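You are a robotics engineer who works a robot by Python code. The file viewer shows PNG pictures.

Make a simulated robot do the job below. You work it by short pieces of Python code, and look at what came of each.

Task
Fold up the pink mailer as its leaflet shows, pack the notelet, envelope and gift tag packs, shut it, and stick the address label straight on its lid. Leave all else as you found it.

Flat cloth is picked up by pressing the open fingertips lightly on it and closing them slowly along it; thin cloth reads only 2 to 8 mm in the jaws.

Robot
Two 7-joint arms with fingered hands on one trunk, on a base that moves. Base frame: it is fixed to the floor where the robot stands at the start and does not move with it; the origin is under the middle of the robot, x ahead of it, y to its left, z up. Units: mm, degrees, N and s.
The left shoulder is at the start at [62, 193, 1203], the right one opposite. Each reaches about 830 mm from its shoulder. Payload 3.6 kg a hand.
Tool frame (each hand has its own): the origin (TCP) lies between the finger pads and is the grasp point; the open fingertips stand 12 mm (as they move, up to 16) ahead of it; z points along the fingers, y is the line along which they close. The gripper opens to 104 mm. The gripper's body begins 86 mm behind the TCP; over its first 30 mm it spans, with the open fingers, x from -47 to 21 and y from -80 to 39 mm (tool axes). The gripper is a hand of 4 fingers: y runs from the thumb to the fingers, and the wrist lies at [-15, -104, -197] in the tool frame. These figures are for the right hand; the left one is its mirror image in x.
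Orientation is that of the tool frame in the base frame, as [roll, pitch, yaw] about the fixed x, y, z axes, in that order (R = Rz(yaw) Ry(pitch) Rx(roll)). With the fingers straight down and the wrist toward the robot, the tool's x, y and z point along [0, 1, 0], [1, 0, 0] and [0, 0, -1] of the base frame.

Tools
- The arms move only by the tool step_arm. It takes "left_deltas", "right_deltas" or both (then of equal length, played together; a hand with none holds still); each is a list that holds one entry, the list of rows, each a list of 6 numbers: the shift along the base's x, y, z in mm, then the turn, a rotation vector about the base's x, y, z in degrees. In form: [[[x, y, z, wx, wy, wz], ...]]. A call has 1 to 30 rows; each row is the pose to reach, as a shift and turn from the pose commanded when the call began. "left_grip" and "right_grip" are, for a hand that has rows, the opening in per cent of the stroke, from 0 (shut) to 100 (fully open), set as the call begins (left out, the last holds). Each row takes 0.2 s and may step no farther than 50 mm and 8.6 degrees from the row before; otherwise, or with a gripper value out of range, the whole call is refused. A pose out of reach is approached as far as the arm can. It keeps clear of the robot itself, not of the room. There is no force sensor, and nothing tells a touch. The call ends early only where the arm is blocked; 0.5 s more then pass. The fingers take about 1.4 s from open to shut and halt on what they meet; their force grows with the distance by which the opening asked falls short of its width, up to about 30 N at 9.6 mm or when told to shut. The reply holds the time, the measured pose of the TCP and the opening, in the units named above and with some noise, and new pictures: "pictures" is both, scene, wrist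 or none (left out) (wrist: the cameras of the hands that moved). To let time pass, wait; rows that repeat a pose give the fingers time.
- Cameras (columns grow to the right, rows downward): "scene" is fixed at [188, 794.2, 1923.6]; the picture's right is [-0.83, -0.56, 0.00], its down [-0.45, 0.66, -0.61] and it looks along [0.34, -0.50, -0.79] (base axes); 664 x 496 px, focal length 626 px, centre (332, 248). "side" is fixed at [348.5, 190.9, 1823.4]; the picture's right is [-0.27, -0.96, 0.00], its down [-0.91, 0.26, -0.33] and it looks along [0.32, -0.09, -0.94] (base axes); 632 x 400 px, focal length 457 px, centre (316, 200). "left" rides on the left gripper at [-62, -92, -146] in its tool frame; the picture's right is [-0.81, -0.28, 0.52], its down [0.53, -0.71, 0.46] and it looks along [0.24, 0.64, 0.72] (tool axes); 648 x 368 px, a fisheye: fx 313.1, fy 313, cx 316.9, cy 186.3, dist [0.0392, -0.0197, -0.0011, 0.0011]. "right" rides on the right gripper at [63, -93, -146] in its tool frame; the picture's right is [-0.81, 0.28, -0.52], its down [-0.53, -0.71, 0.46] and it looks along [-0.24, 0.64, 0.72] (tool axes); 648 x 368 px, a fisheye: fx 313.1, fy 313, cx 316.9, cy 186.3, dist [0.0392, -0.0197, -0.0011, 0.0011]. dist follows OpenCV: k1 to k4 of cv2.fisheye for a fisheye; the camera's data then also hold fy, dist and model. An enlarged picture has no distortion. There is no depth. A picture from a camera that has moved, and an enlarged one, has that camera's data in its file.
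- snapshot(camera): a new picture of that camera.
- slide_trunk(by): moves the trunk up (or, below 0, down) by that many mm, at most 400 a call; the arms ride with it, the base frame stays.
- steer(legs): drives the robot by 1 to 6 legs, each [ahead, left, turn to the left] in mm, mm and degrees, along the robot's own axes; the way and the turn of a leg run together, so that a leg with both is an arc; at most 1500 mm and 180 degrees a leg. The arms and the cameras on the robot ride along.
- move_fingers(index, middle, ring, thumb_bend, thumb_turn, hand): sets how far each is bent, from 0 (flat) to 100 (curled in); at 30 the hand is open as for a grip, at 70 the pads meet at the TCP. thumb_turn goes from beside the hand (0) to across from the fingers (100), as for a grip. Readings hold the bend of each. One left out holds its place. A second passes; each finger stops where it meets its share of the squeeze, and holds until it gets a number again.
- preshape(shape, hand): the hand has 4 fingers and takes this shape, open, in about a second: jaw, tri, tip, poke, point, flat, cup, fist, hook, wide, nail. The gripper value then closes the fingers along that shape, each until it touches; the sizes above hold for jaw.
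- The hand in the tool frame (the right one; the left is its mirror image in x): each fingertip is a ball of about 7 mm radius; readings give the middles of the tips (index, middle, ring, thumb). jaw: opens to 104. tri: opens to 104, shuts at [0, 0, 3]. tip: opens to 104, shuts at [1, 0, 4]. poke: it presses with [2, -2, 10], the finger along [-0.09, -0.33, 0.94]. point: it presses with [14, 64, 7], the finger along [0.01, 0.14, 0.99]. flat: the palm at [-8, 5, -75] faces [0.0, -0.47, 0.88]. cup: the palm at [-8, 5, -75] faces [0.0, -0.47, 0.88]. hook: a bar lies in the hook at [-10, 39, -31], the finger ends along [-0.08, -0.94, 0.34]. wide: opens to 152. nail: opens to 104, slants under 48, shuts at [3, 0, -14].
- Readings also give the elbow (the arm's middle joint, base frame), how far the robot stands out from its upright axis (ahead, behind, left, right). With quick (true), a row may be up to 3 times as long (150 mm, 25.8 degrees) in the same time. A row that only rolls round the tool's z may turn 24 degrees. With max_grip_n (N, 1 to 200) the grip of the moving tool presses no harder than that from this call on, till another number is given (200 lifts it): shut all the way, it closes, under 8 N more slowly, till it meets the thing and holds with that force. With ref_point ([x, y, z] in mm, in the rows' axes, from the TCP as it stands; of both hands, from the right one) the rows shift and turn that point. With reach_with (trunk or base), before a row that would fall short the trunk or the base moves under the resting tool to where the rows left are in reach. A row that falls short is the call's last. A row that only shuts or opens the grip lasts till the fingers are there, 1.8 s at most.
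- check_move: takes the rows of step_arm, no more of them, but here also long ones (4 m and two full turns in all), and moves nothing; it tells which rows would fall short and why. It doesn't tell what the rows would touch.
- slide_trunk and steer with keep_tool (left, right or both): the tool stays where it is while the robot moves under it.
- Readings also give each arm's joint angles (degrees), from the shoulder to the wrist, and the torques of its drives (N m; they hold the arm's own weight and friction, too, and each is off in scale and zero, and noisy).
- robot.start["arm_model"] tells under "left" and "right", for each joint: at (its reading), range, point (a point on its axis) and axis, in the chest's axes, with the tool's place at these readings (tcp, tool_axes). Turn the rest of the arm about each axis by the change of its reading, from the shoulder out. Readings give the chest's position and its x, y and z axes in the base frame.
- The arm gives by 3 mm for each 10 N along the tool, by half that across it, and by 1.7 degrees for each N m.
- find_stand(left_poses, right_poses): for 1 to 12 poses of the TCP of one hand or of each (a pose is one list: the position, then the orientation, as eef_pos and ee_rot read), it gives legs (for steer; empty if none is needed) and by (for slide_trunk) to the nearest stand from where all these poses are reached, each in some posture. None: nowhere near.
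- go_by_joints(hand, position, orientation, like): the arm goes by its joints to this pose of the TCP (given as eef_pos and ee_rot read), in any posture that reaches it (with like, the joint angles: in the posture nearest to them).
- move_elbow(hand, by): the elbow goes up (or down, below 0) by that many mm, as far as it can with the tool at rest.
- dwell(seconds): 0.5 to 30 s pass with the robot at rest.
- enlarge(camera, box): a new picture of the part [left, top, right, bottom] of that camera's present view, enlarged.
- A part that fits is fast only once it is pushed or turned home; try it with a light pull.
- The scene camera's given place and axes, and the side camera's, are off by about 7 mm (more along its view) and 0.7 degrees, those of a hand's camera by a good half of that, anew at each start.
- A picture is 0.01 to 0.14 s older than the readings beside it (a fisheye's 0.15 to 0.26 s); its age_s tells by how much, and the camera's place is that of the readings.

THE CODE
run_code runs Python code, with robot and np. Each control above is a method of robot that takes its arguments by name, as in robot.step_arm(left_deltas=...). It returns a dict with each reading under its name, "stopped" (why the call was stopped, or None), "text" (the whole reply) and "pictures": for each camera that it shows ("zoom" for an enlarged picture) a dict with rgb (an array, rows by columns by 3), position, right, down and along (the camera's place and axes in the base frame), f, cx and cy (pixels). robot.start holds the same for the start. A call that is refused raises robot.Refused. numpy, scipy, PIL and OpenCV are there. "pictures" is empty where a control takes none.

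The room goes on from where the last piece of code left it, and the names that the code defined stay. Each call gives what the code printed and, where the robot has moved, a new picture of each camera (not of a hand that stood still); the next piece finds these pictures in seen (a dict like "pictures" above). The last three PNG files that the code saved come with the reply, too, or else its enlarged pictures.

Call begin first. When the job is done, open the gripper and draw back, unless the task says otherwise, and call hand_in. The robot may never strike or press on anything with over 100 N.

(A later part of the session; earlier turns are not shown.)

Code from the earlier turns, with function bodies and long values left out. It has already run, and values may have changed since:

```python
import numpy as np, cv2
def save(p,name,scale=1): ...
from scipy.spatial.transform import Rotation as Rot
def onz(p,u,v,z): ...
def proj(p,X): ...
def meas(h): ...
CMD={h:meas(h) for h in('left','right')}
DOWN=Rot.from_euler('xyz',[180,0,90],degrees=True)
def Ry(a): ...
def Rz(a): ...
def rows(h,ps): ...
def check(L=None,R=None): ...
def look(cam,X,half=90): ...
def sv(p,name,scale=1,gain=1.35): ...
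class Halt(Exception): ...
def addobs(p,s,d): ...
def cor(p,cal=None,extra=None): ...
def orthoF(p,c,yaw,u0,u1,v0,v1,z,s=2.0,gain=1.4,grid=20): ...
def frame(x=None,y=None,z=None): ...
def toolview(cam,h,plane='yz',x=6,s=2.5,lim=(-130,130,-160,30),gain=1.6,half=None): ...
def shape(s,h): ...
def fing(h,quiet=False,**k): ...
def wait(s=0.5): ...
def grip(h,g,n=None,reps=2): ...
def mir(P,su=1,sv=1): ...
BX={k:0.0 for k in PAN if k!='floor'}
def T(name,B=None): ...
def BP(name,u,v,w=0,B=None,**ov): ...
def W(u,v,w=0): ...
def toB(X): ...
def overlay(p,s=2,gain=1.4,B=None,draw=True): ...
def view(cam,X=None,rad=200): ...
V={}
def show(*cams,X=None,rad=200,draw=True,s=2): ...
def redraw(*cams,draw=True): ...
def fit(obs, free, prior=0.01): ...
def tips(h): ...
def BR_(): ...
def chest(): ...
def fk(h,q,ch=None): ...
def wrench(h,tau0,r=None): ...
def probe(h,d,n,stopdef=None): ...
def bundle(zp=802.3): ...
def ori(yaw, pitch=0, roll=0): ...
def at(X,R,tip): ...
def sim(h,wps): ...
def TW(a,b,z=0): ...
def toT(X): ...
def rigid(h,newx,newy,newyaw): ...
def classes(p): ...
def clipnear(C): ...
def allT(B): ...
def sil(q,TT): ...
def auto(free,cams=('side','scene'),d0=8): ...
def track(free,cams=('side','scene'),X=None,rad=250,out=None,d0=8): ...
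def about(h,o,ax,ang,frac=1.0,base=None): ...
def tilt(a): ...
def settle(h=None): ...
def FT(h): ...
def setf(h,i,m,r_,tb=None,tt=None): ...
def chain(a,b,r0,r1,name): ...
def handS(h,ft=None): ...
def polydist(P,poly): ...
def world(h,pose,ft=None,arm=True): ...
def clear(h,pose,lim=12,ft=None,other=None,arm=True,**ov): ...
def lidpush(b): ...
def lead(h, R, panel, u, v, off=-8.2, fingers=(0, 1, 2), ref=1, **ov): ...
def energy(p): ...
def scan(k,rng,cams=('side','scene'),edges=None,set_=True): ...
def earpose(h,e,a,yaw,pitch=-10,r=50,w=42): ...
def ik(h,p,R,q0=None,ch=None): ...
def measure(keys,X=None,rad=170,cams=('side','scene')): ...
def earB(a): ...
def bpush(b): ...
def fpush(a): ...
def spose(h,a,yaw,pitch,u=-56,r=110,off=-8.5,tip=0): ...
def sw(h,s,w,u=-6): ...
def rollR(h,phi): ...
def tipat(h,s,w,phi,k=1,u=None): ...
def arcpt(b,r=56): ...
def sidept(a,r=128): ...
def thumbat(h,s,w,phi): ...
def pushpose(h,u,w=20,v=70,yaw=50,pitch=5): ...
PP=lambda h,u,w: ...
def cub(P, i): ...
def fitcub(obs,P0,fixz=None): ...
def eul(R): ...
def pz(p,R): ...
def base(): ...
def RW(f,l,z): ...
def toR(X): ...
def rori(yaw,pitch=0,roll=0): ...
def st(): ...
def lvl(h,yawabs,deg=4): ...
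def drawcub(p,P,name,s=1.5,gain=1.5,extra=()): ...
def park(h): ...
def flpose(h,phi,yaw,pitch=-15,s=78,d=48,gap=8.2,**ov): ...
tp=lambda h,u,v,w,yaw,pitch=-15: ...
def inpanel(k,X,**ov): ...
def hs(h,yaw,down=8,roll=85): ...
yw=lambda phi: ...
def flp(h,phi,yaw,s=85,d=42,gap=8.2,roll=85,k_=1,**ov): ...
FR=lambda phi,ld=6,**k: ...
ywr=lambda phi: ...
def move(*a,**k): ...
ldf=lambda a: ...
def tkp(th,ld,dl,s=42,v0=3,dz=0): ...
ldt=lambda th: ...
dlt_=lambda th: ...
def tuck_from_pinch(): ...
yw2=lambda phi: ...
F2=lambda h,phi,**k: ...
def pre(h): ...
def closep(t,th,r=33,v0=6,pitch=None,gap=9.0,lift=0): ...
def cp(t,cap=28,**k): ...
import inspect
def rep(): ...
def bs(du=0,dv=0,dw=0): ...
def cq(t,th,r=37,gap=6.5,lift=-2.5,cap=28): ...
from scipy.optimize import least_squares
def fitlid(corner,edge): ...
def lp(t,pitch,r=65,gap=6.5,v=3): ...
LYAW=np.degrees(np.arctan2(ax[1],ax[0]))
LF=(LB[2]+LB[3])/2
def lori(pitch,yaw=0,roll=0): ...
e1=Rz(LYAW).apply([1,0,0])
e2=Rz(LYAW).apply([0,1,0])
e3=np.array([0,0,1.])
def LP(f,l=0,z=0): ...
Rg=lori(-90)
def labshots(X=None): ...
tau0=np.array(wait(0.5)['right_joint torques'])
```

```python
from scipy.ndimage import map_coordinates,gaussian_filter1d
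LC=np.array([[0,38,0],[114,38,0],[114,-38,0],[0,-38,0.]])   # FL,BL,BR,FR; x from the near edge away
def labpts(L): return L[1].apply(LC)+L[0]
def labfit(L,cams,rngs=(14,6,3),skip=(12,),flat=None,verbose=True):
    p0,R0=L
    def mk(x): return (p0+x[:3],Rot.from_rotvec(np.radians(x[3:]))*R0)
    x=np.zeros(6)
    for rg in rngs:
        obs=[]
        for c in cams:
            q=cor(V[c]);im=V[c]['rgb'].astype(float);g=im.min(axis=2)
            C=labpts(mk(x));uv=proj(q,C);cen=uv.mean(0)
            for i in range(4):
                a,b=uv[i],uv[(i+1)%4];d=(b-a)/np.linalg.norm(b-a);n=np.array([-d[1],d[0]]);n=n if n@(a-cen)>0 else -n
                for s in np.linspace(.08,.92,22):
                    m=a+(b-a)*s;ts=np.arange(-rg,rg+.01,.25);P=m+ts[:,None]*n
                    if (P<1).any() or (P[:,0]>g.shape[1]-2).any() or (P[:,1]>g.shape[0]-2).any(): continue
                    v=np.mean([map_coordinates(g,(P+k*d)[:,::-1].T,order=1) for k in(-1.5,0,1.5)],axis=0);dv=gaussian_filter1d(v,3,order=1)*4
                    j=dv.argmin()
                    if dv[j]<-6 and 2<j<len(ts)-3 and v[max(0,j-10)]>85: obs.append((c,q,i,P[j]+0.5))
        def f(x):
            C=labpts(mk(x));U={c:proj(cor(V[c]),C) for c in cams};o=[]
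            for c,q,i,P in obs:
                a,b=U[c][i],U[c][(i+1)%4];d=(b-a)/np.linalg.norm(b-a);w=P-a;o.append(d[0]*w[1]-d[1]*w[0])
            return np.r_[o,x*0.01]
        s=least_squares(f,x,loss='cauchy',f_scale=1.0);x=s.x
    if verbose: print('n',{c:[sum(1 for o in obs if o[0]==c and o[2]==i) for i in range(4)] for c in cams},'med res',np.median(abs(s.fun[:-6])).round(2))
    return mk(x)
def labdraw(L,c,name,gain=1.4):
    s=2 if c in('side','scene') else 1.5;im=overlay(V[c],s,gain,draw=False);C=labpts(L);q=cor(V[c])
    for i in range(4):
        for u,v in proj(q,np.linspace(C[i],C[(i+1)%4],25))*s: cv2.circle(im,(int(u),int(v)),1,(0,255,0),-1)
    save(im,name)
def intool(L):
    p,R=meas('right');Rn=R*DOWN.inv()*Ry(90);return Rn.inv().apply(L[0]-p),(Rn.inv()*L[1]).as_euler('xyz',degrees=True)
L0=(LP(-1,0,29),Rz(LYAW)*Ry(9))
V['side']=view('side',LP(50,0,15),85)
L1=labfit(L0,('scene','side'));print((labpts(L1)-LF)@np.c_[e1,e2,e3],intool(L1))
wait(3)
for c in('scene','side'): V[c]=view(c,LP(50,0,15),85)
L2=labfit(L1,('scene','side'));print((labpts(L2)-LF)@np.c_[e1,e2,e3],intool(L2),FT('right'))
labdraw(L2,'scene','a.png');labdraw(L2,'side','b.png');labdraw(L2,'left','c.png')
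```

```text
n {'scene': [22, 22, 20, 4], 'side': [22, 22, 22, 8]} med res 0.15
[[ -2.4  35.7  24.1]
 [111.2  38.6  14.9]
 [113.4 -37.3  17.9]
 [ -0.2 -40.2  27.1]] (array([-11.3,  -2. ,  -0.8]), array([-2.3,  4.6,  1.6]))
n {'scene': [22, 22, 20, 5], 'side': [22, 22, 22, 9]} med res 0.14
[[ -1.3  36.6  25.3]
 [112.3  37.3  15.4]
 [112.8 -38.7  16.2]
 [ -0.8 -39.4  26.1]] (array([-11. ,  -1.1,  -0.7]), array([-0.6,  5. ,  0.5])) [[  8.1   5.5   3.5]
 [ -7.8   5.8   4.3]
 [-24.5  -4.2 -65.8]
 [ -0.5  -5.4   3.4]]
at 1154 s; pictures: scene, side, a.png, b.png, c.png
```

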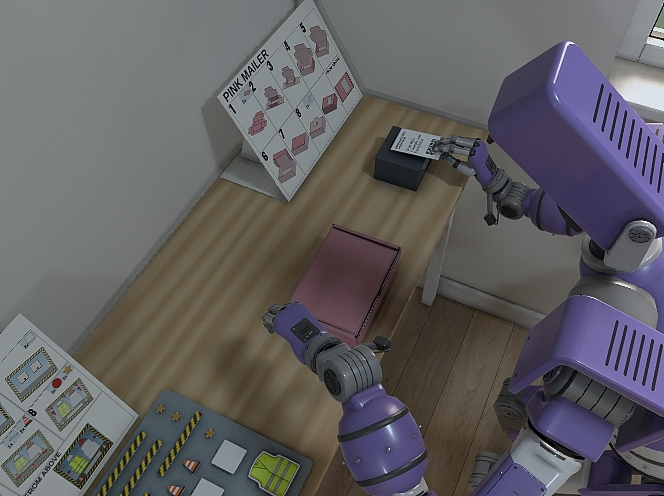

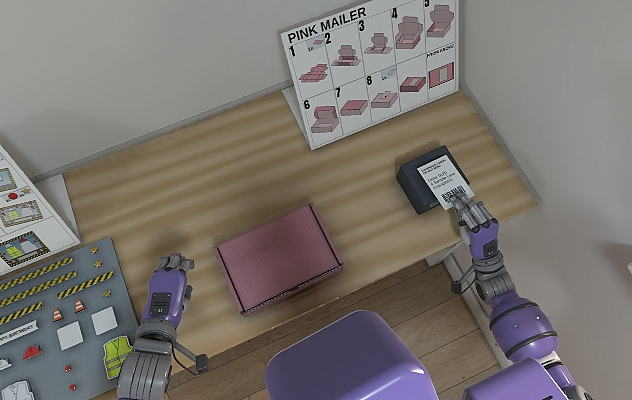

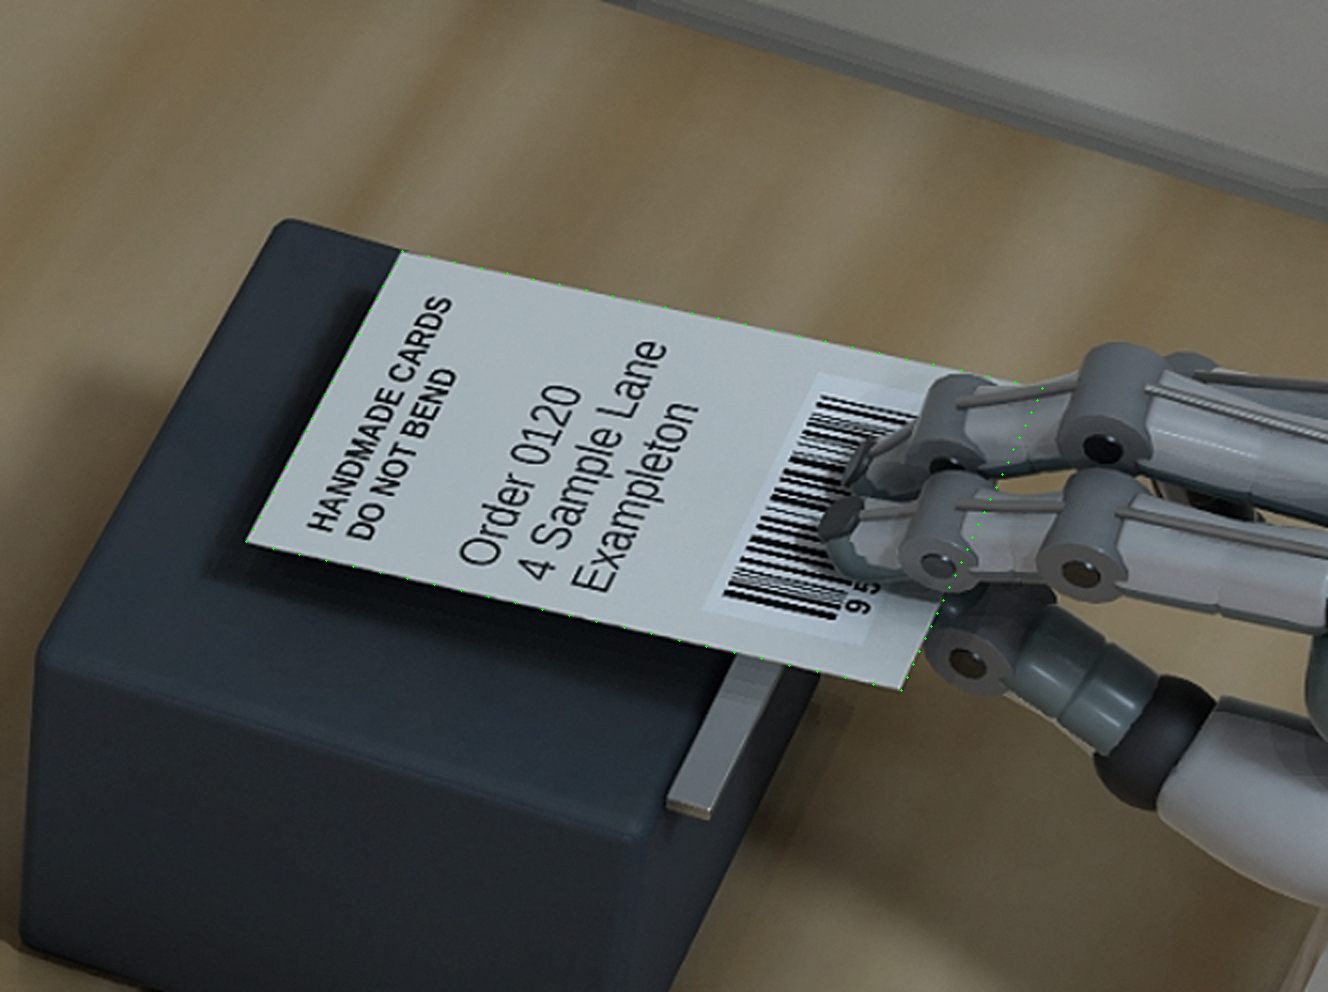

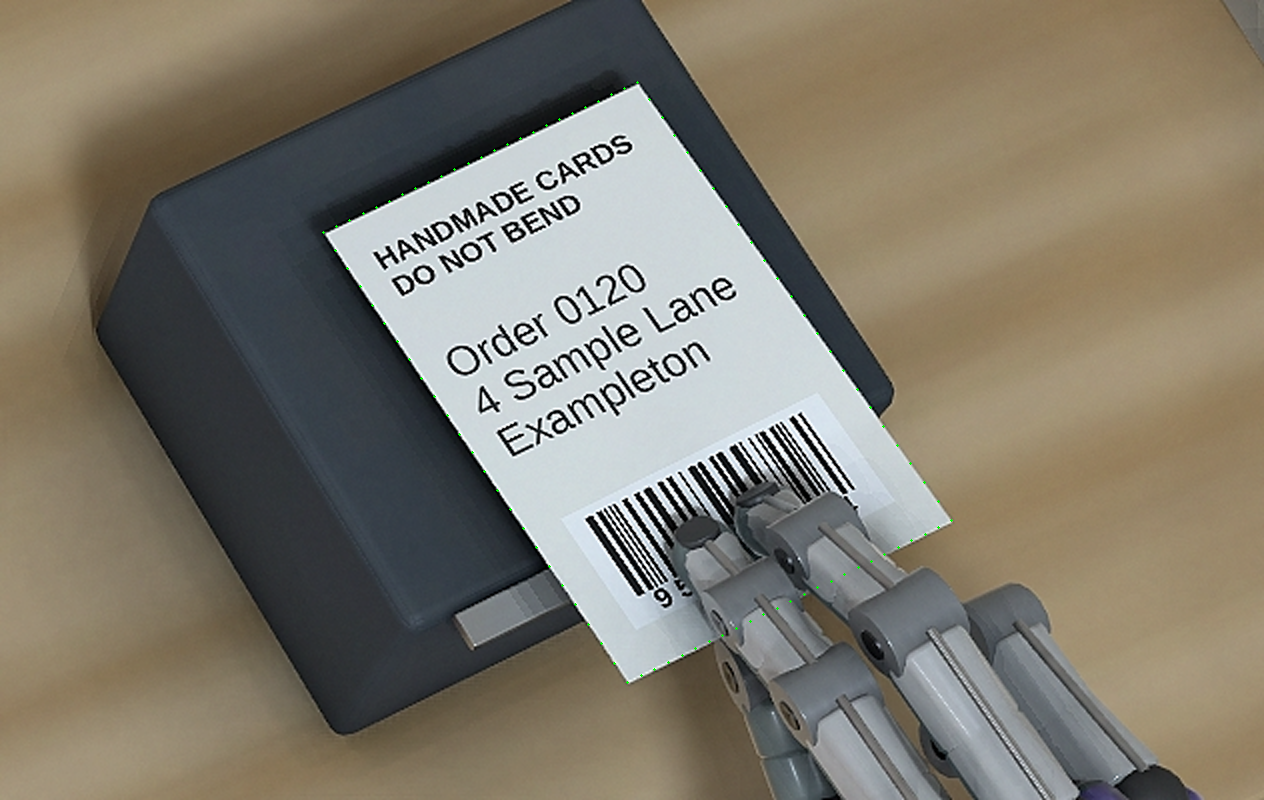

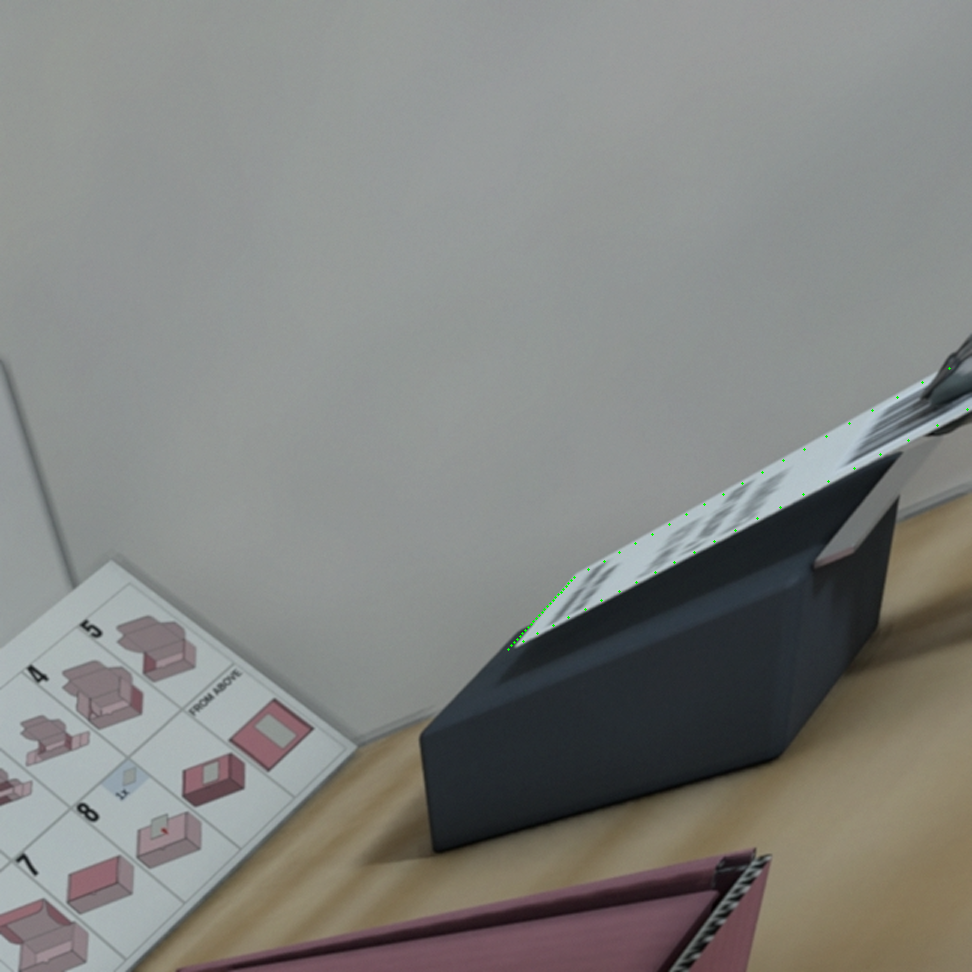

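```python
BX['lid']=91;BX['tuck']=87;BX['flL']=BX['flR']=90
track([],X=W(0,0,50),rad=150,d0=2)
shape('tip','left');grip('left',32,200,reps=3);settle('left');print(FT('left'))
Rl=ori(-90,0,-6)
ftl=FT('left');mid=(ftl[0]+ftl[3])/2
Pl=at(W(50,-20,84),Rl,mid);print([toB(Pl[0]+Rl.apply(t)) for t in ftl])
Rp=ori(0,-90+12);Pr=(W(-42,-20,103),Rp)
clear('left',Pl,other=Pr,lim=20);clear('right',Pr,other=Pl,lim=20)
wl=[(W(50,150,160),ori(-55,-12)),(W(60,40,140),ori(-88,0,-6)),Pl]
sim('left',wl);check(L=wl)
wr=[(LP(11,0,60),Rg),(W(-42,-200,135),ori(0,-84)),(W(-42,-20,135),Rp),Pr]
sim('right',wr);check(R=wr)
for c in('scene','side'): V[c]=view(c,LP(50,0,15),85)
L2=labfit(L2,('scene','side'));print(intool(L2),FT('right'))
```

```text
auto {'x': 580.5, 'y': 206.7, 'yaw': 10.1} 1129 T [604.5 119.4]
tip [31.0, 90.0, 94.0, 34.0, 98.0] [[-1.8, 57.8, 2.4], [8.8, -3.1, -43.2], [25.6, -7.5, -52.8], [0.1, -59.1, 2.3]] 92.7
left w 32.7 [57.0, 93.0, 95.0, 58.0, 100.0] [[-0.4, 24.0, 4.0], [8.8, -3.5, -47.0], [24.9, -7.7, -55.2], [0.9, -23.7, 3.3]] 
left [57.0, 93.0, 95.0, 58.0, 100.0] [[-0.4, 24.0, 4.0], [8.8, -3.5, -47.0], [24.9, -7.7, -55.2], [0.9, -23.7, 3.3]]
[[ -0.4  24.    4. ]
 [  8.8  -3.5 -47. ]
 [ 24.9  -7.7 -55.2]
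 [  0.9 -23.7   3.3]]
[array([ 49.3, -43.9,  83.7]), array([ 63.8, -16.3, 133.5]), array([ 80.7, -12.2, 140. ]), array([50.7,  3.9, 84.3])]
lid:index3 4 | lid:thumb3 4 | lid:index2 16 | B:thumb3 20
F:thumb2 11 | F:thumb1 14 | lid:thumb2 14 | tuck:thumb2 14 | lid:thumb3 15 | tuck:thumb3 19 | lid:thumb1 19 | tuck:thumb1 19 | F:thumb3 20
[ 69.  40. -21. 102.  73. -78. -21.] 0.0 elbow [270.2 540.4 988.4] wrist [ 512.5  474.8 1132.7]
[ 90.  16. -36.  68.  77. -97. -47.] 0.0 elbow [ 383.5  436.3 1034.3] wrist [ 645.3  366.2 1136.1]
[ 87.  10. -40.  65.  74. -90. -49.] 0.0 elbow [ 385.6  400.  1013.6] wrist [ 650.   305.1 1083.7]
every row is in reach
left fingertips at the last pose, as now bent (base frame): [[636.0, 173.0, 885.0], [645.0, 203.0, 935.0], [661.0, 209.0, 941.0], [628.0, 220.0, 886.0]]
[ 5. 34. 10. 97. 29. 50.  9.] 0.0 elbow [ 122.5 -245.   914.3] wrist [ 399.3 -245.3  829.6]
[  7.  11.  -3. 117.  20.  28. -13.] 0.0 elbow [  93.7 -124.3  863.3] wrist [373.  -48.7 853.2]
[  6. -14. -21. 115.   8.  22. -31.] 0.0 elbow [ 67.5  13.9 871.7] wrist [333.9 127.2 875.3]
[  6. -12. -20. 108.   8.  27. -29.] 0.0 elbow [ 72.4   5.4 868. ] wrist [333.9 127.2 843.3]
every row is in reach
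right fingertips at the last pose, as now bent (base frame): [[545.0, 189.0, 908.0], [548.0, 172.0, 907.0], [481.0, 144.0, 912.0], [543.0, 180.0, 897.0]]
n {'scene': [22, 22, 19, 5], 'side': [22, 22, 22, 8]} med res 0.15
(array([-11.2,  -0.9,  -0.7]), array([ 1.2,  5.2, -0.3])) [[  8.6   6.3   4.1]
 [ -8.8   5.5   3.8]
 [-24.5  -4.2 -65.8]
 [ -0.5  -5.4   3.4]]
at 1159 s; pictures: scene, side, a.png, b.png
```

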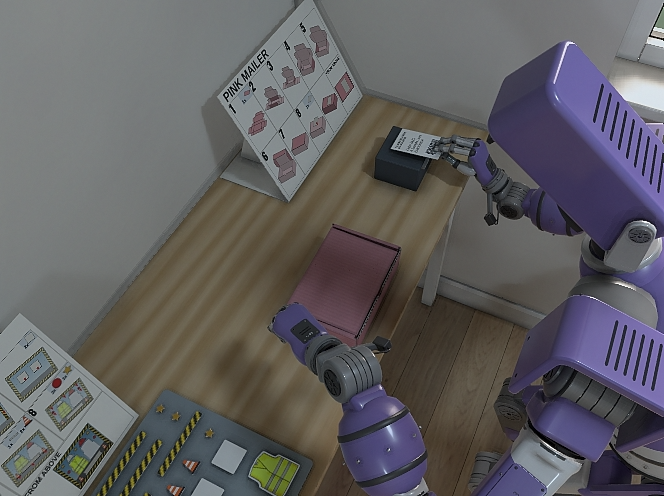

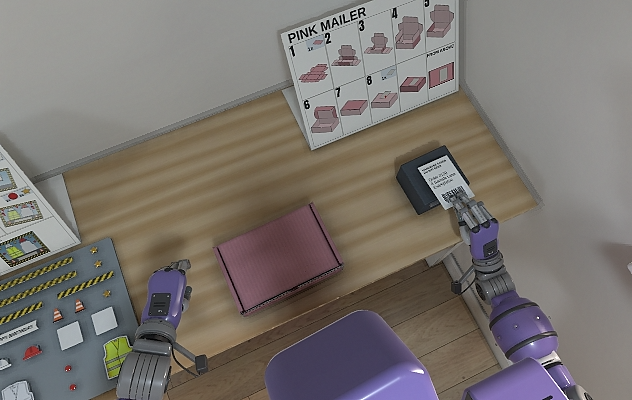

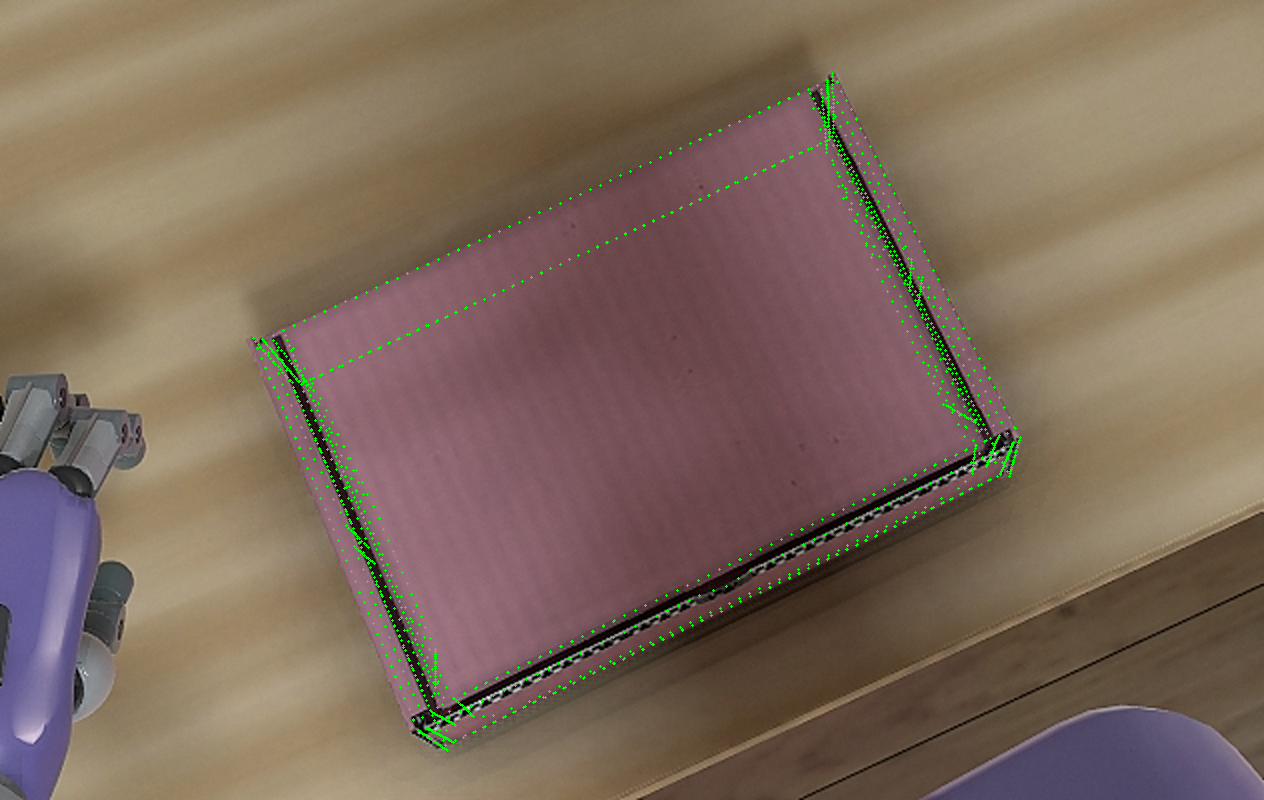

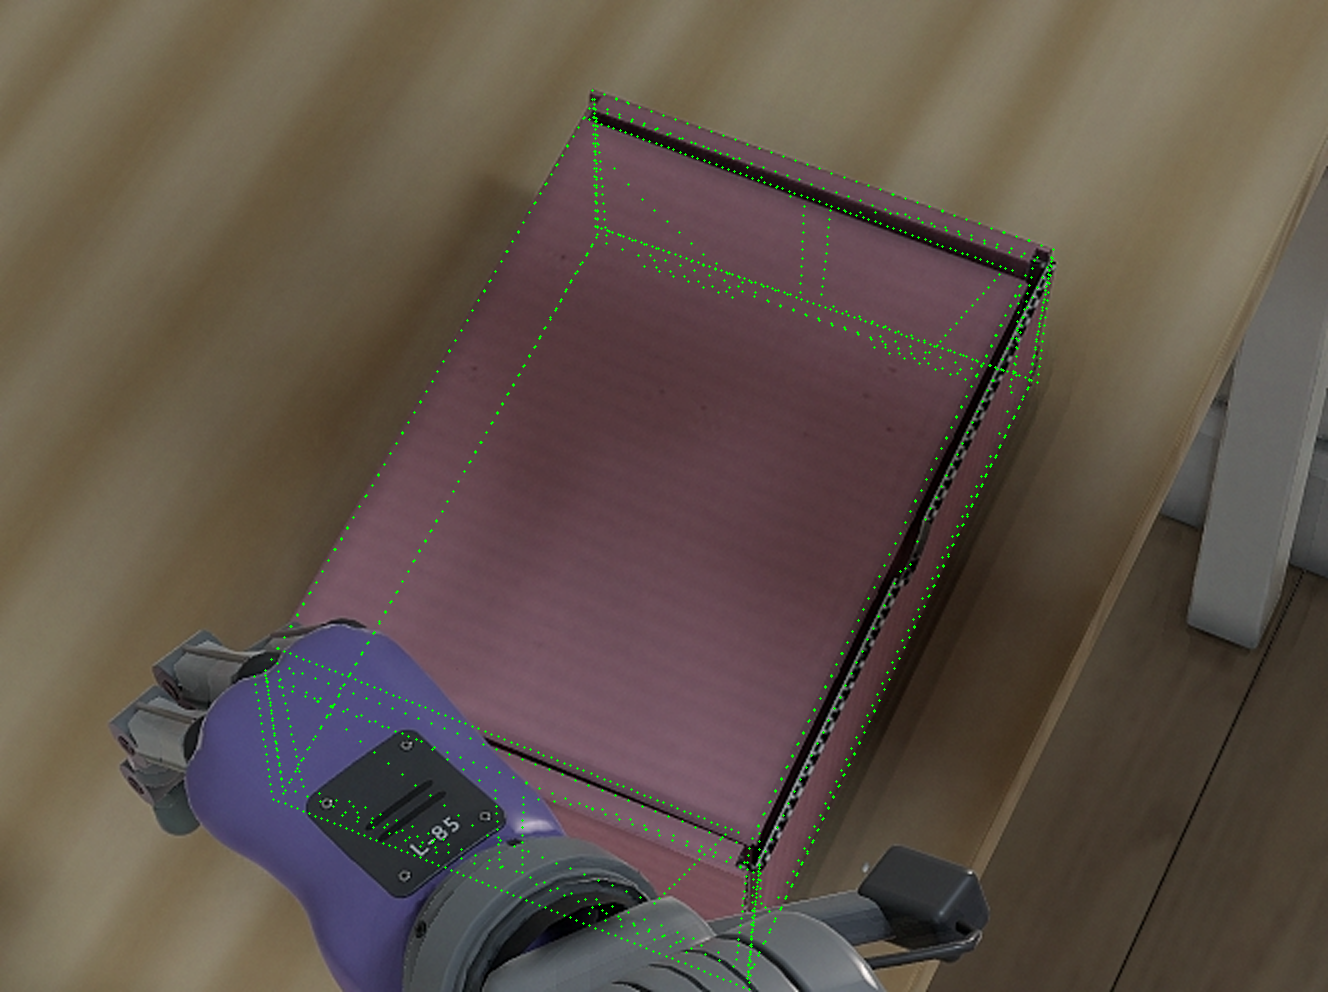

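```python
move(R=wr[:1],step=6)
move(R=wr[1:3],step=14,ang=2);wait(1.0);st()
def labnow(off=(-11.1,-1,-0.7),e=(0,5,0.3)):
    p,R=meas('right');Rn=R*DOWN.inv()*Ry(90);return (p+Rn.apply(off),Rn*Rot.from_euler('xyz',e,degrees=True))
def labB(L):
    print(np.array([toB(x) for x in labpts(L)]).round(1).tolist(),'rpy',(BR_().inv()*L[1]).as_euler('xyz',degrees=True).round(2))
for c in('scene','side'): V[c]=view(c,W(0,-20,100),110)
L2=labfit(labnow(),('scene','side'));print(intool(L2),FT('right'));labB(L2)
V['left']=view('left',W(0,-20,100),110)
labdraw(L2,'scene','a.png');labdraw(L2,'side','b.png');labdraw(L2,'left','c.png')
```

```text
right [ 590.  -193.9  931.1] err [-0.8  1.5 -2.9] rot err [-0.1  0.2 -0.2] w 0.0
right [541.3 180.4 933.8] err [-1.4  0.7 -2.7] rot err [-0.  -0.3 -0.3] w 0.0
base T [ 91. 112.] [73.6, 124.3, 8.3] chest [  55.    1. 1168.] pitch 28.9 out [566.0, 260.0, 501.0, 302.0] travel [-392.0, 144.0] 
   left tcp T [623. 301. 930.] elbow T [240. 534. 960.]
   right tcp T [562.  99. 934.] elbow T [ 141. -123.  846.]
n {'scene': [0, 1, 14, 0], 'side': [21, 22, 22, 3]} med res 0.08
(array([-12.2,  -1.2,   1.3]), array([-0.1,  6.1,  1.8])) [[  9.1   5.    3.9]
 [ -6.8   5.    3.9]
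 [-24.5  -4.2 -65.8]
 [  0.5  -4.5   2.9]]
[[-55.8, 17.6, 136.6], [52.7, 20.8, 101.7], [54.7, -55.2, 101.3], [-53.7, -58.3, 136.2]] rpy [ 0.3 17.8  1.6]
at 1168 s; pictures: scene, right, side, a.png, b.png, c.png
```

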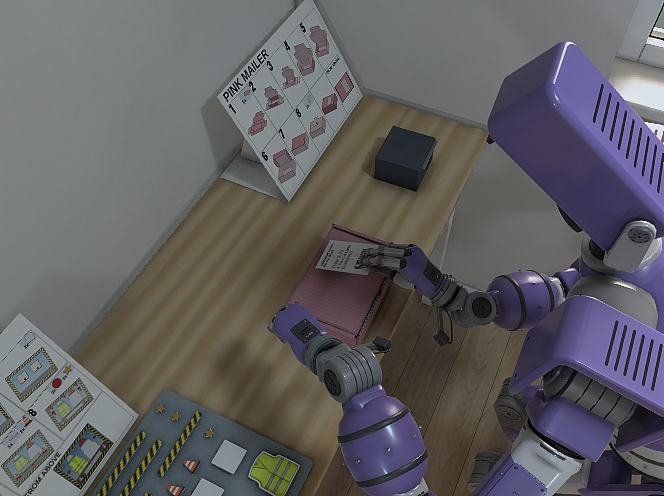

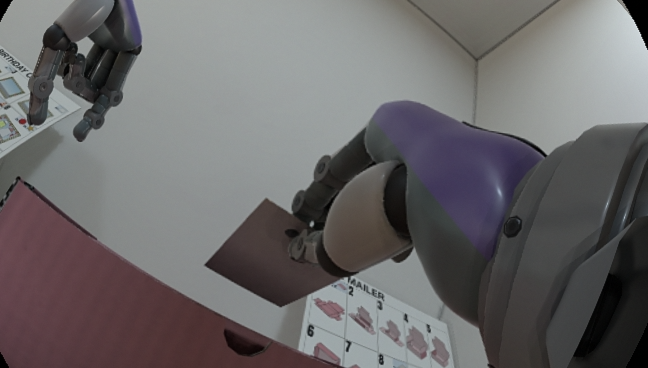

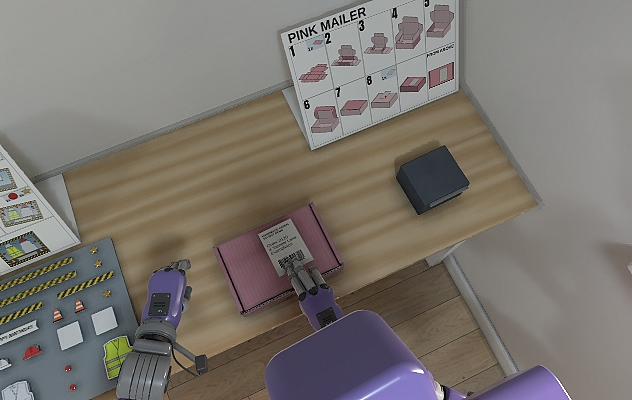

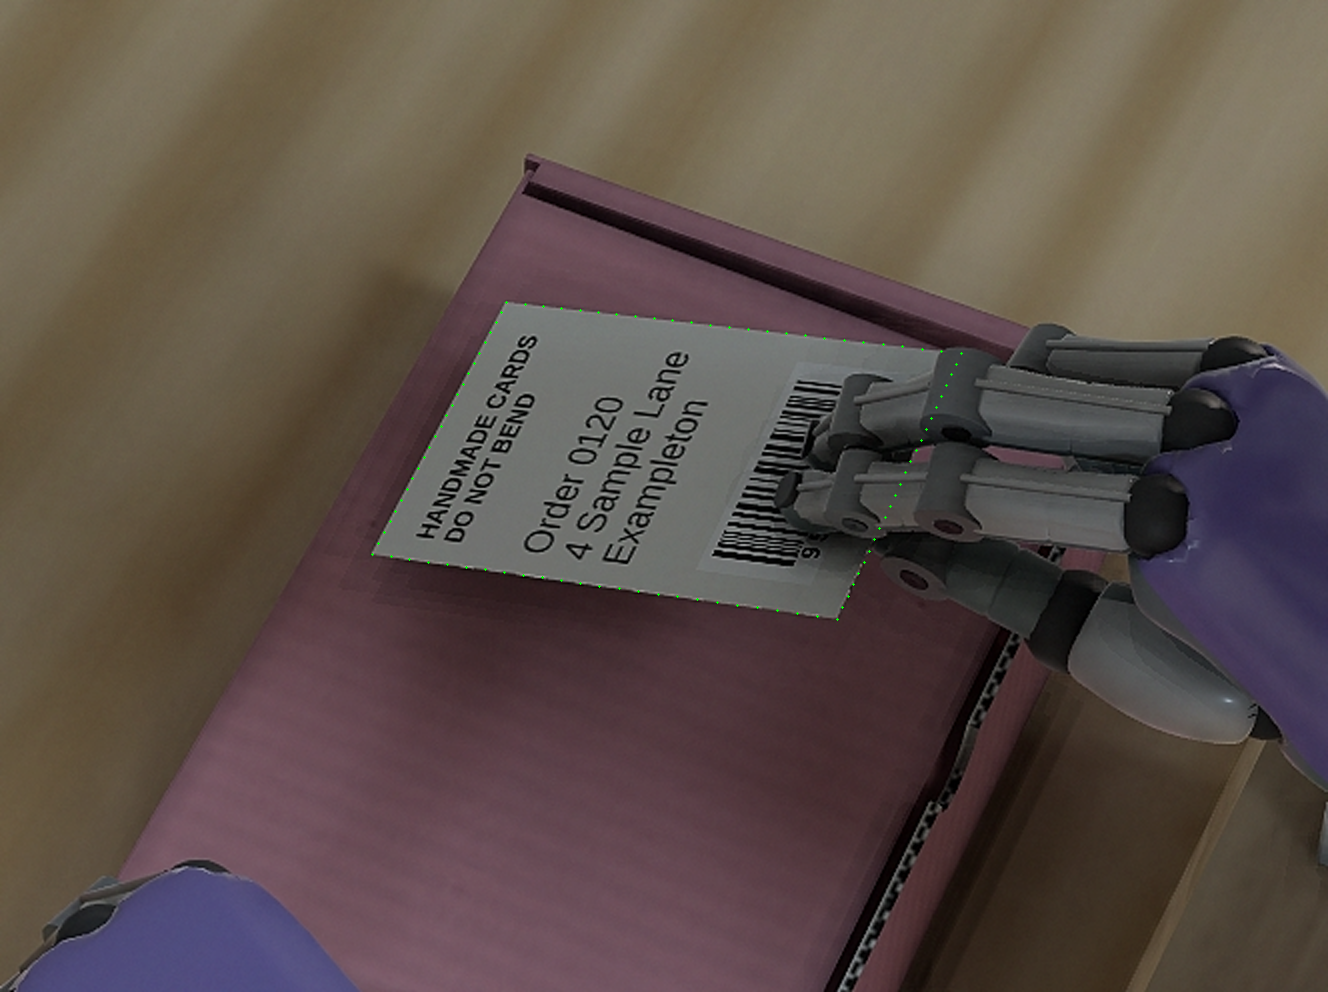

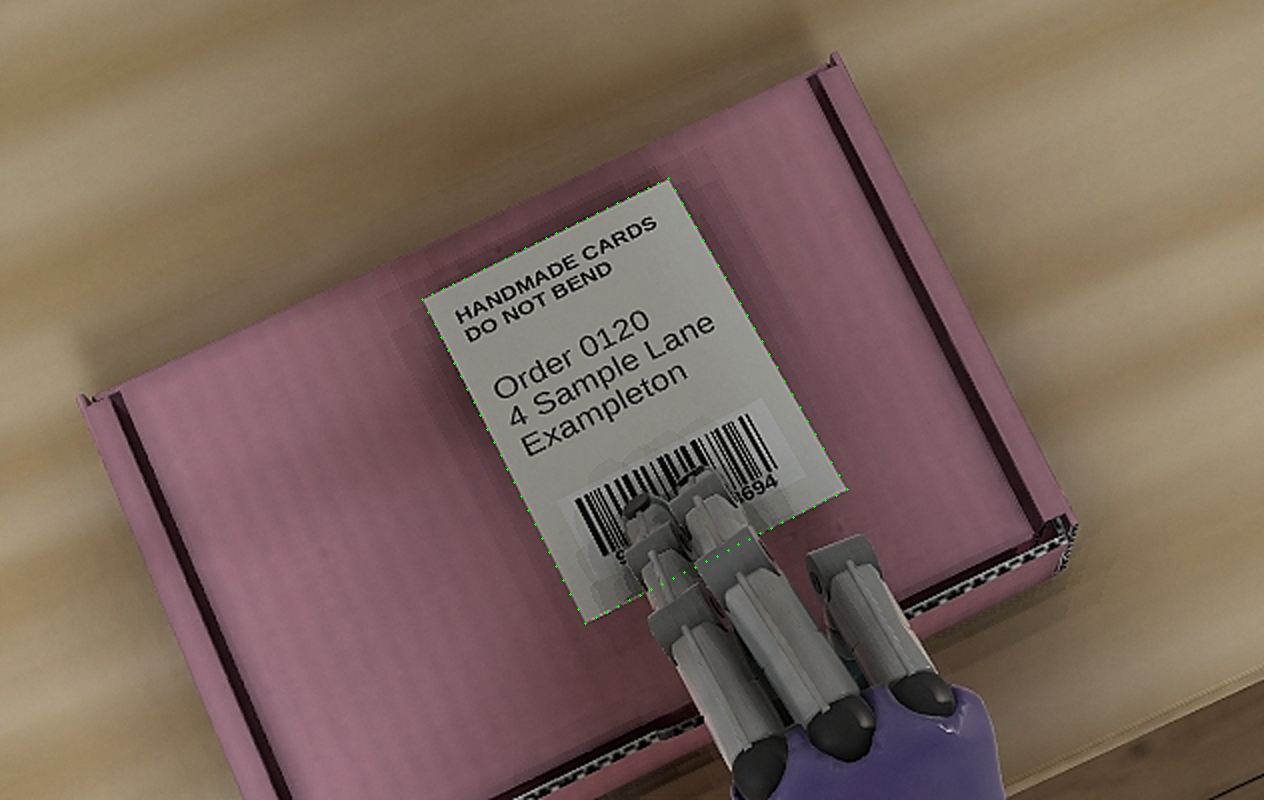

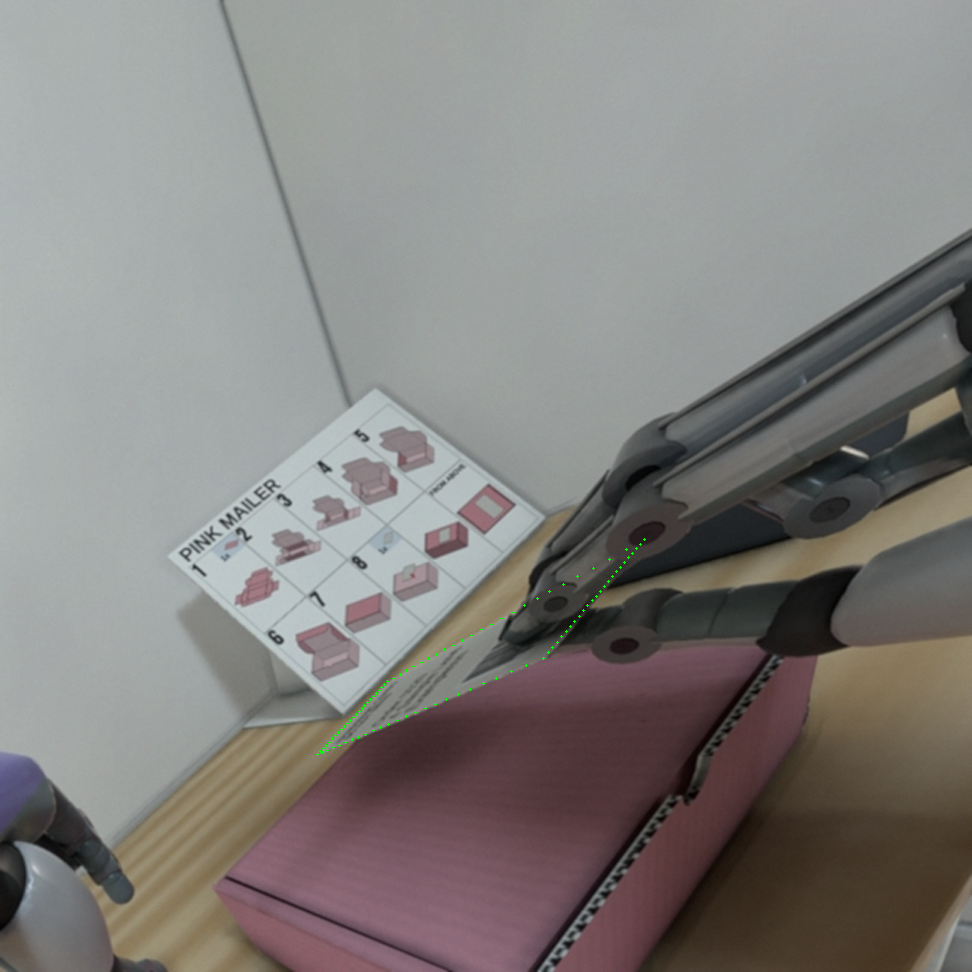

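```python
src=inspect.getsource(labfit).replace('v[max(0,j-10)]>85','v[max(0,j-10)]>60').replace('dv[j]<-6','dv[j]<-3');exec(src)
def lidedge(c,A,B_,chan,sign,rg=8,n=40):
    q=cor(V[c]);im=V[c]['rgb'].astype(float);g=im@np.array(chan,float);out=[]
    a,b=proj(q,np.array([A,B_]));d=(b-a)/np.linalg.norm(b-a);nn=np.array([-d[1],d[0]]);cen=proj(q,W(0,0,72))[0];nn=nn if nn@(a-cen)>0 else -nn
    for s in np.linspace(0,1,n):
        ts=np.arange(-rg,rg+.01,.25);P=a+(b-a)*s+ts[:,None]*nn
        if (P<1).any() or (P[:,0]>g.shape[1]-2).any() or (P[:,1]>g.shape[0]-2).any(): continue
        v=np.mean([map_coordinates(g,(P+k*d)[:,::-1].T,order=1) for k in(-3,-1.5,0,1.5,3)],axis=0);dv=gaussian_filter1d(v,3,order=1)*sign;j=dv.argmin()
        z=(A+(B_-A)*s)[2];out.append(toB(onz(q,*(P[j]+.5),z)))
    return np.array(out)
def line(P,ax):
    x=P[:,ax];y=P[:,1-ax];s=least_squares(lambda k:k[0]+k[1]*x-y,[np.median(y),0],loss='cauchy',f_scale=.3);k=s.x
    return round(k[0],2),round(np.degrees(k[1])*(1 if ax==0 else -1),2),round(float(np.median(abs(s.fun))),2)
for c in('side','scene'):
    print(c,'back',line(lidedge(c,W(77,100,72),W(77,-100,72),(1,-1,0),1),1),
      'right',line(lidedge(c,W(70,-108,72),W(-50,-108,70),(1,0,0),1,rg=5),0))
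print('left',line(lidedge('side',W(70,107,72),W(-50,107,70),(1,0,0),1,rg=5),0))
L2=labfit(L2,('scene','side'));labB(L2)
```

```text
side back (np.float64(76.39), np.float64(-0.2), 0.05) right (np.float64(-106.33), np.float64(-0.31), 0.04)
scene back (np.float64(76.83), np.float64(-0.18), 0.05) right (np.float64(-105.54), np.float64(-0.5), 0.06)
left (np.float64(108.51), np.float64(-0.14), 0.04)
n {'scene': [22, 22, 22, 1], 'side': [22, 22, 22, 9]} med res 0.23
[[-55.8, 17.5, 136.3], [52.8, 20.8, 101.7], [55.0, -55.2, 101.3], [-53.6, -58.4, 135.9]] rpy [ 0.3 17.7  1.7]
at 1168 s; pictures: none, as the robot has not moved
```

```python
sh=W(0,1.1,0)-W(0,0,0);BX['x']+=sh[0];BX['y']+=sh[1];BX['yaw']-=0.2
def align(L,w,u=57.5,v=-20,gain=1.0,roll=True):
    # command that puts the far edge's middle at (u,v,w), square and level
    p,R=CMD['right'];far=L[0]+L[1].apply([114,0,0]);e=(BR_().inv()*L[1]).as_euler('xyz',degrees=True)
    Rt=BR_()*Rot.from_euler('xyz',[0 if roll else e[0],e[1],0],degrees=True);dR=Rot.from_rotvec((Rt*L[1].inv()).as_rotvec()*gain)
    return (W(u,v,w)+dR.apply(p-far),dR*R)
Pr=align(L2,83);print(toB(Pr[0]));clear('right',Pr,lim=20)
move(R=[Pr],step=4,ang=1)
ftl=FT('left');mid=(ftl[0]+ftl[3])/2
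Rl=ori(-91.5,-0.8,-6)
def lh(u,w,v=-20,R=None): return at(W(u,v,w),Rl if R is None else R,mid)
print([toB(lh(50,84)[0]+Rl.apply(t)) for t in ftl[[0,3]]])
wl=[(W(50,170,165),ori(-50,-12)),(W(65,50,150),ori(-88,0,-6)),lh(52,115)]
for w_ in wl: clear('left',w_,other=meas('right'),lim=30)
move(L=wl,step=20,ang=5);wait(0.8);st()
for c in('scene','side'): V[c]=view(c,W(0,-20,90),110)
L2=labfit(labnow(e=(0,6,1.7)),('scene','side'));print(intool(L2),FT('right'));labB(L2);print([toB(t) for t in tips('left')[[0,3]]])
V['left']=view('left',W(10,-20,85),110)
labdraw(L2,'scene','a.png');labdraw(L2,'side','b.png');labdraw(L2,'left','c.png')
```

```text
[-38.4 -19.9 116.5]
free
right [544.4 183.2 915.4] err [-1.5  1.6 -2.6] rot err [ 0.2 -0.1 -0.2] w 0.0
[array([ 48.7, -43.8,  84.1]), array([51.3,  3.8, 83.9])]
free
free
free
left [632.1 197.4 918.6] err [-3.   0.1 -1.6] rot err [ 0.1  0.  -0.2] w 32.7
base T [ 91. 112.] [73.6, 124.3, 8.3] chest [  55.    1. 1168.] pitch 28.9 out [652.0, 260.0, 320.0, 294.0] travel [-392.0, 144.0] 
   left tcp T [654. 103. 919.] elbow T [ 448.  352. 1038.]
   right tcp T [566. 101. 916.] elbow T [ 144. -116.  847.]
n {'scene': [10, 2, 21, 0], 'side': [22, 14, 22, 6]} med res 0.09
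(array([-12.3,  -1.2,   1.7]), array([7.1, 6.6, 1.2])) [[ 10.2   6.3   4.1]
 [ -6.7   5.2   3.9]
 [-24.5  -4.2 -65.8]
 [  2.2  -3.7   3.2]]
[[-49.2, 18.8, 122.7], [58.9, 17.7, 86.7], [55.1, -57.7, 77.7], [-53.0, -56.6, 113.8]] rpy [ 7.1 18.4 -0.6]
[array([ 47.8, -43. , 113.6]), array([ 50.5,   4.7, 113.5])]
at 1174 s; pictures: scene, right, left, side, a.png, b.png, c.png
```

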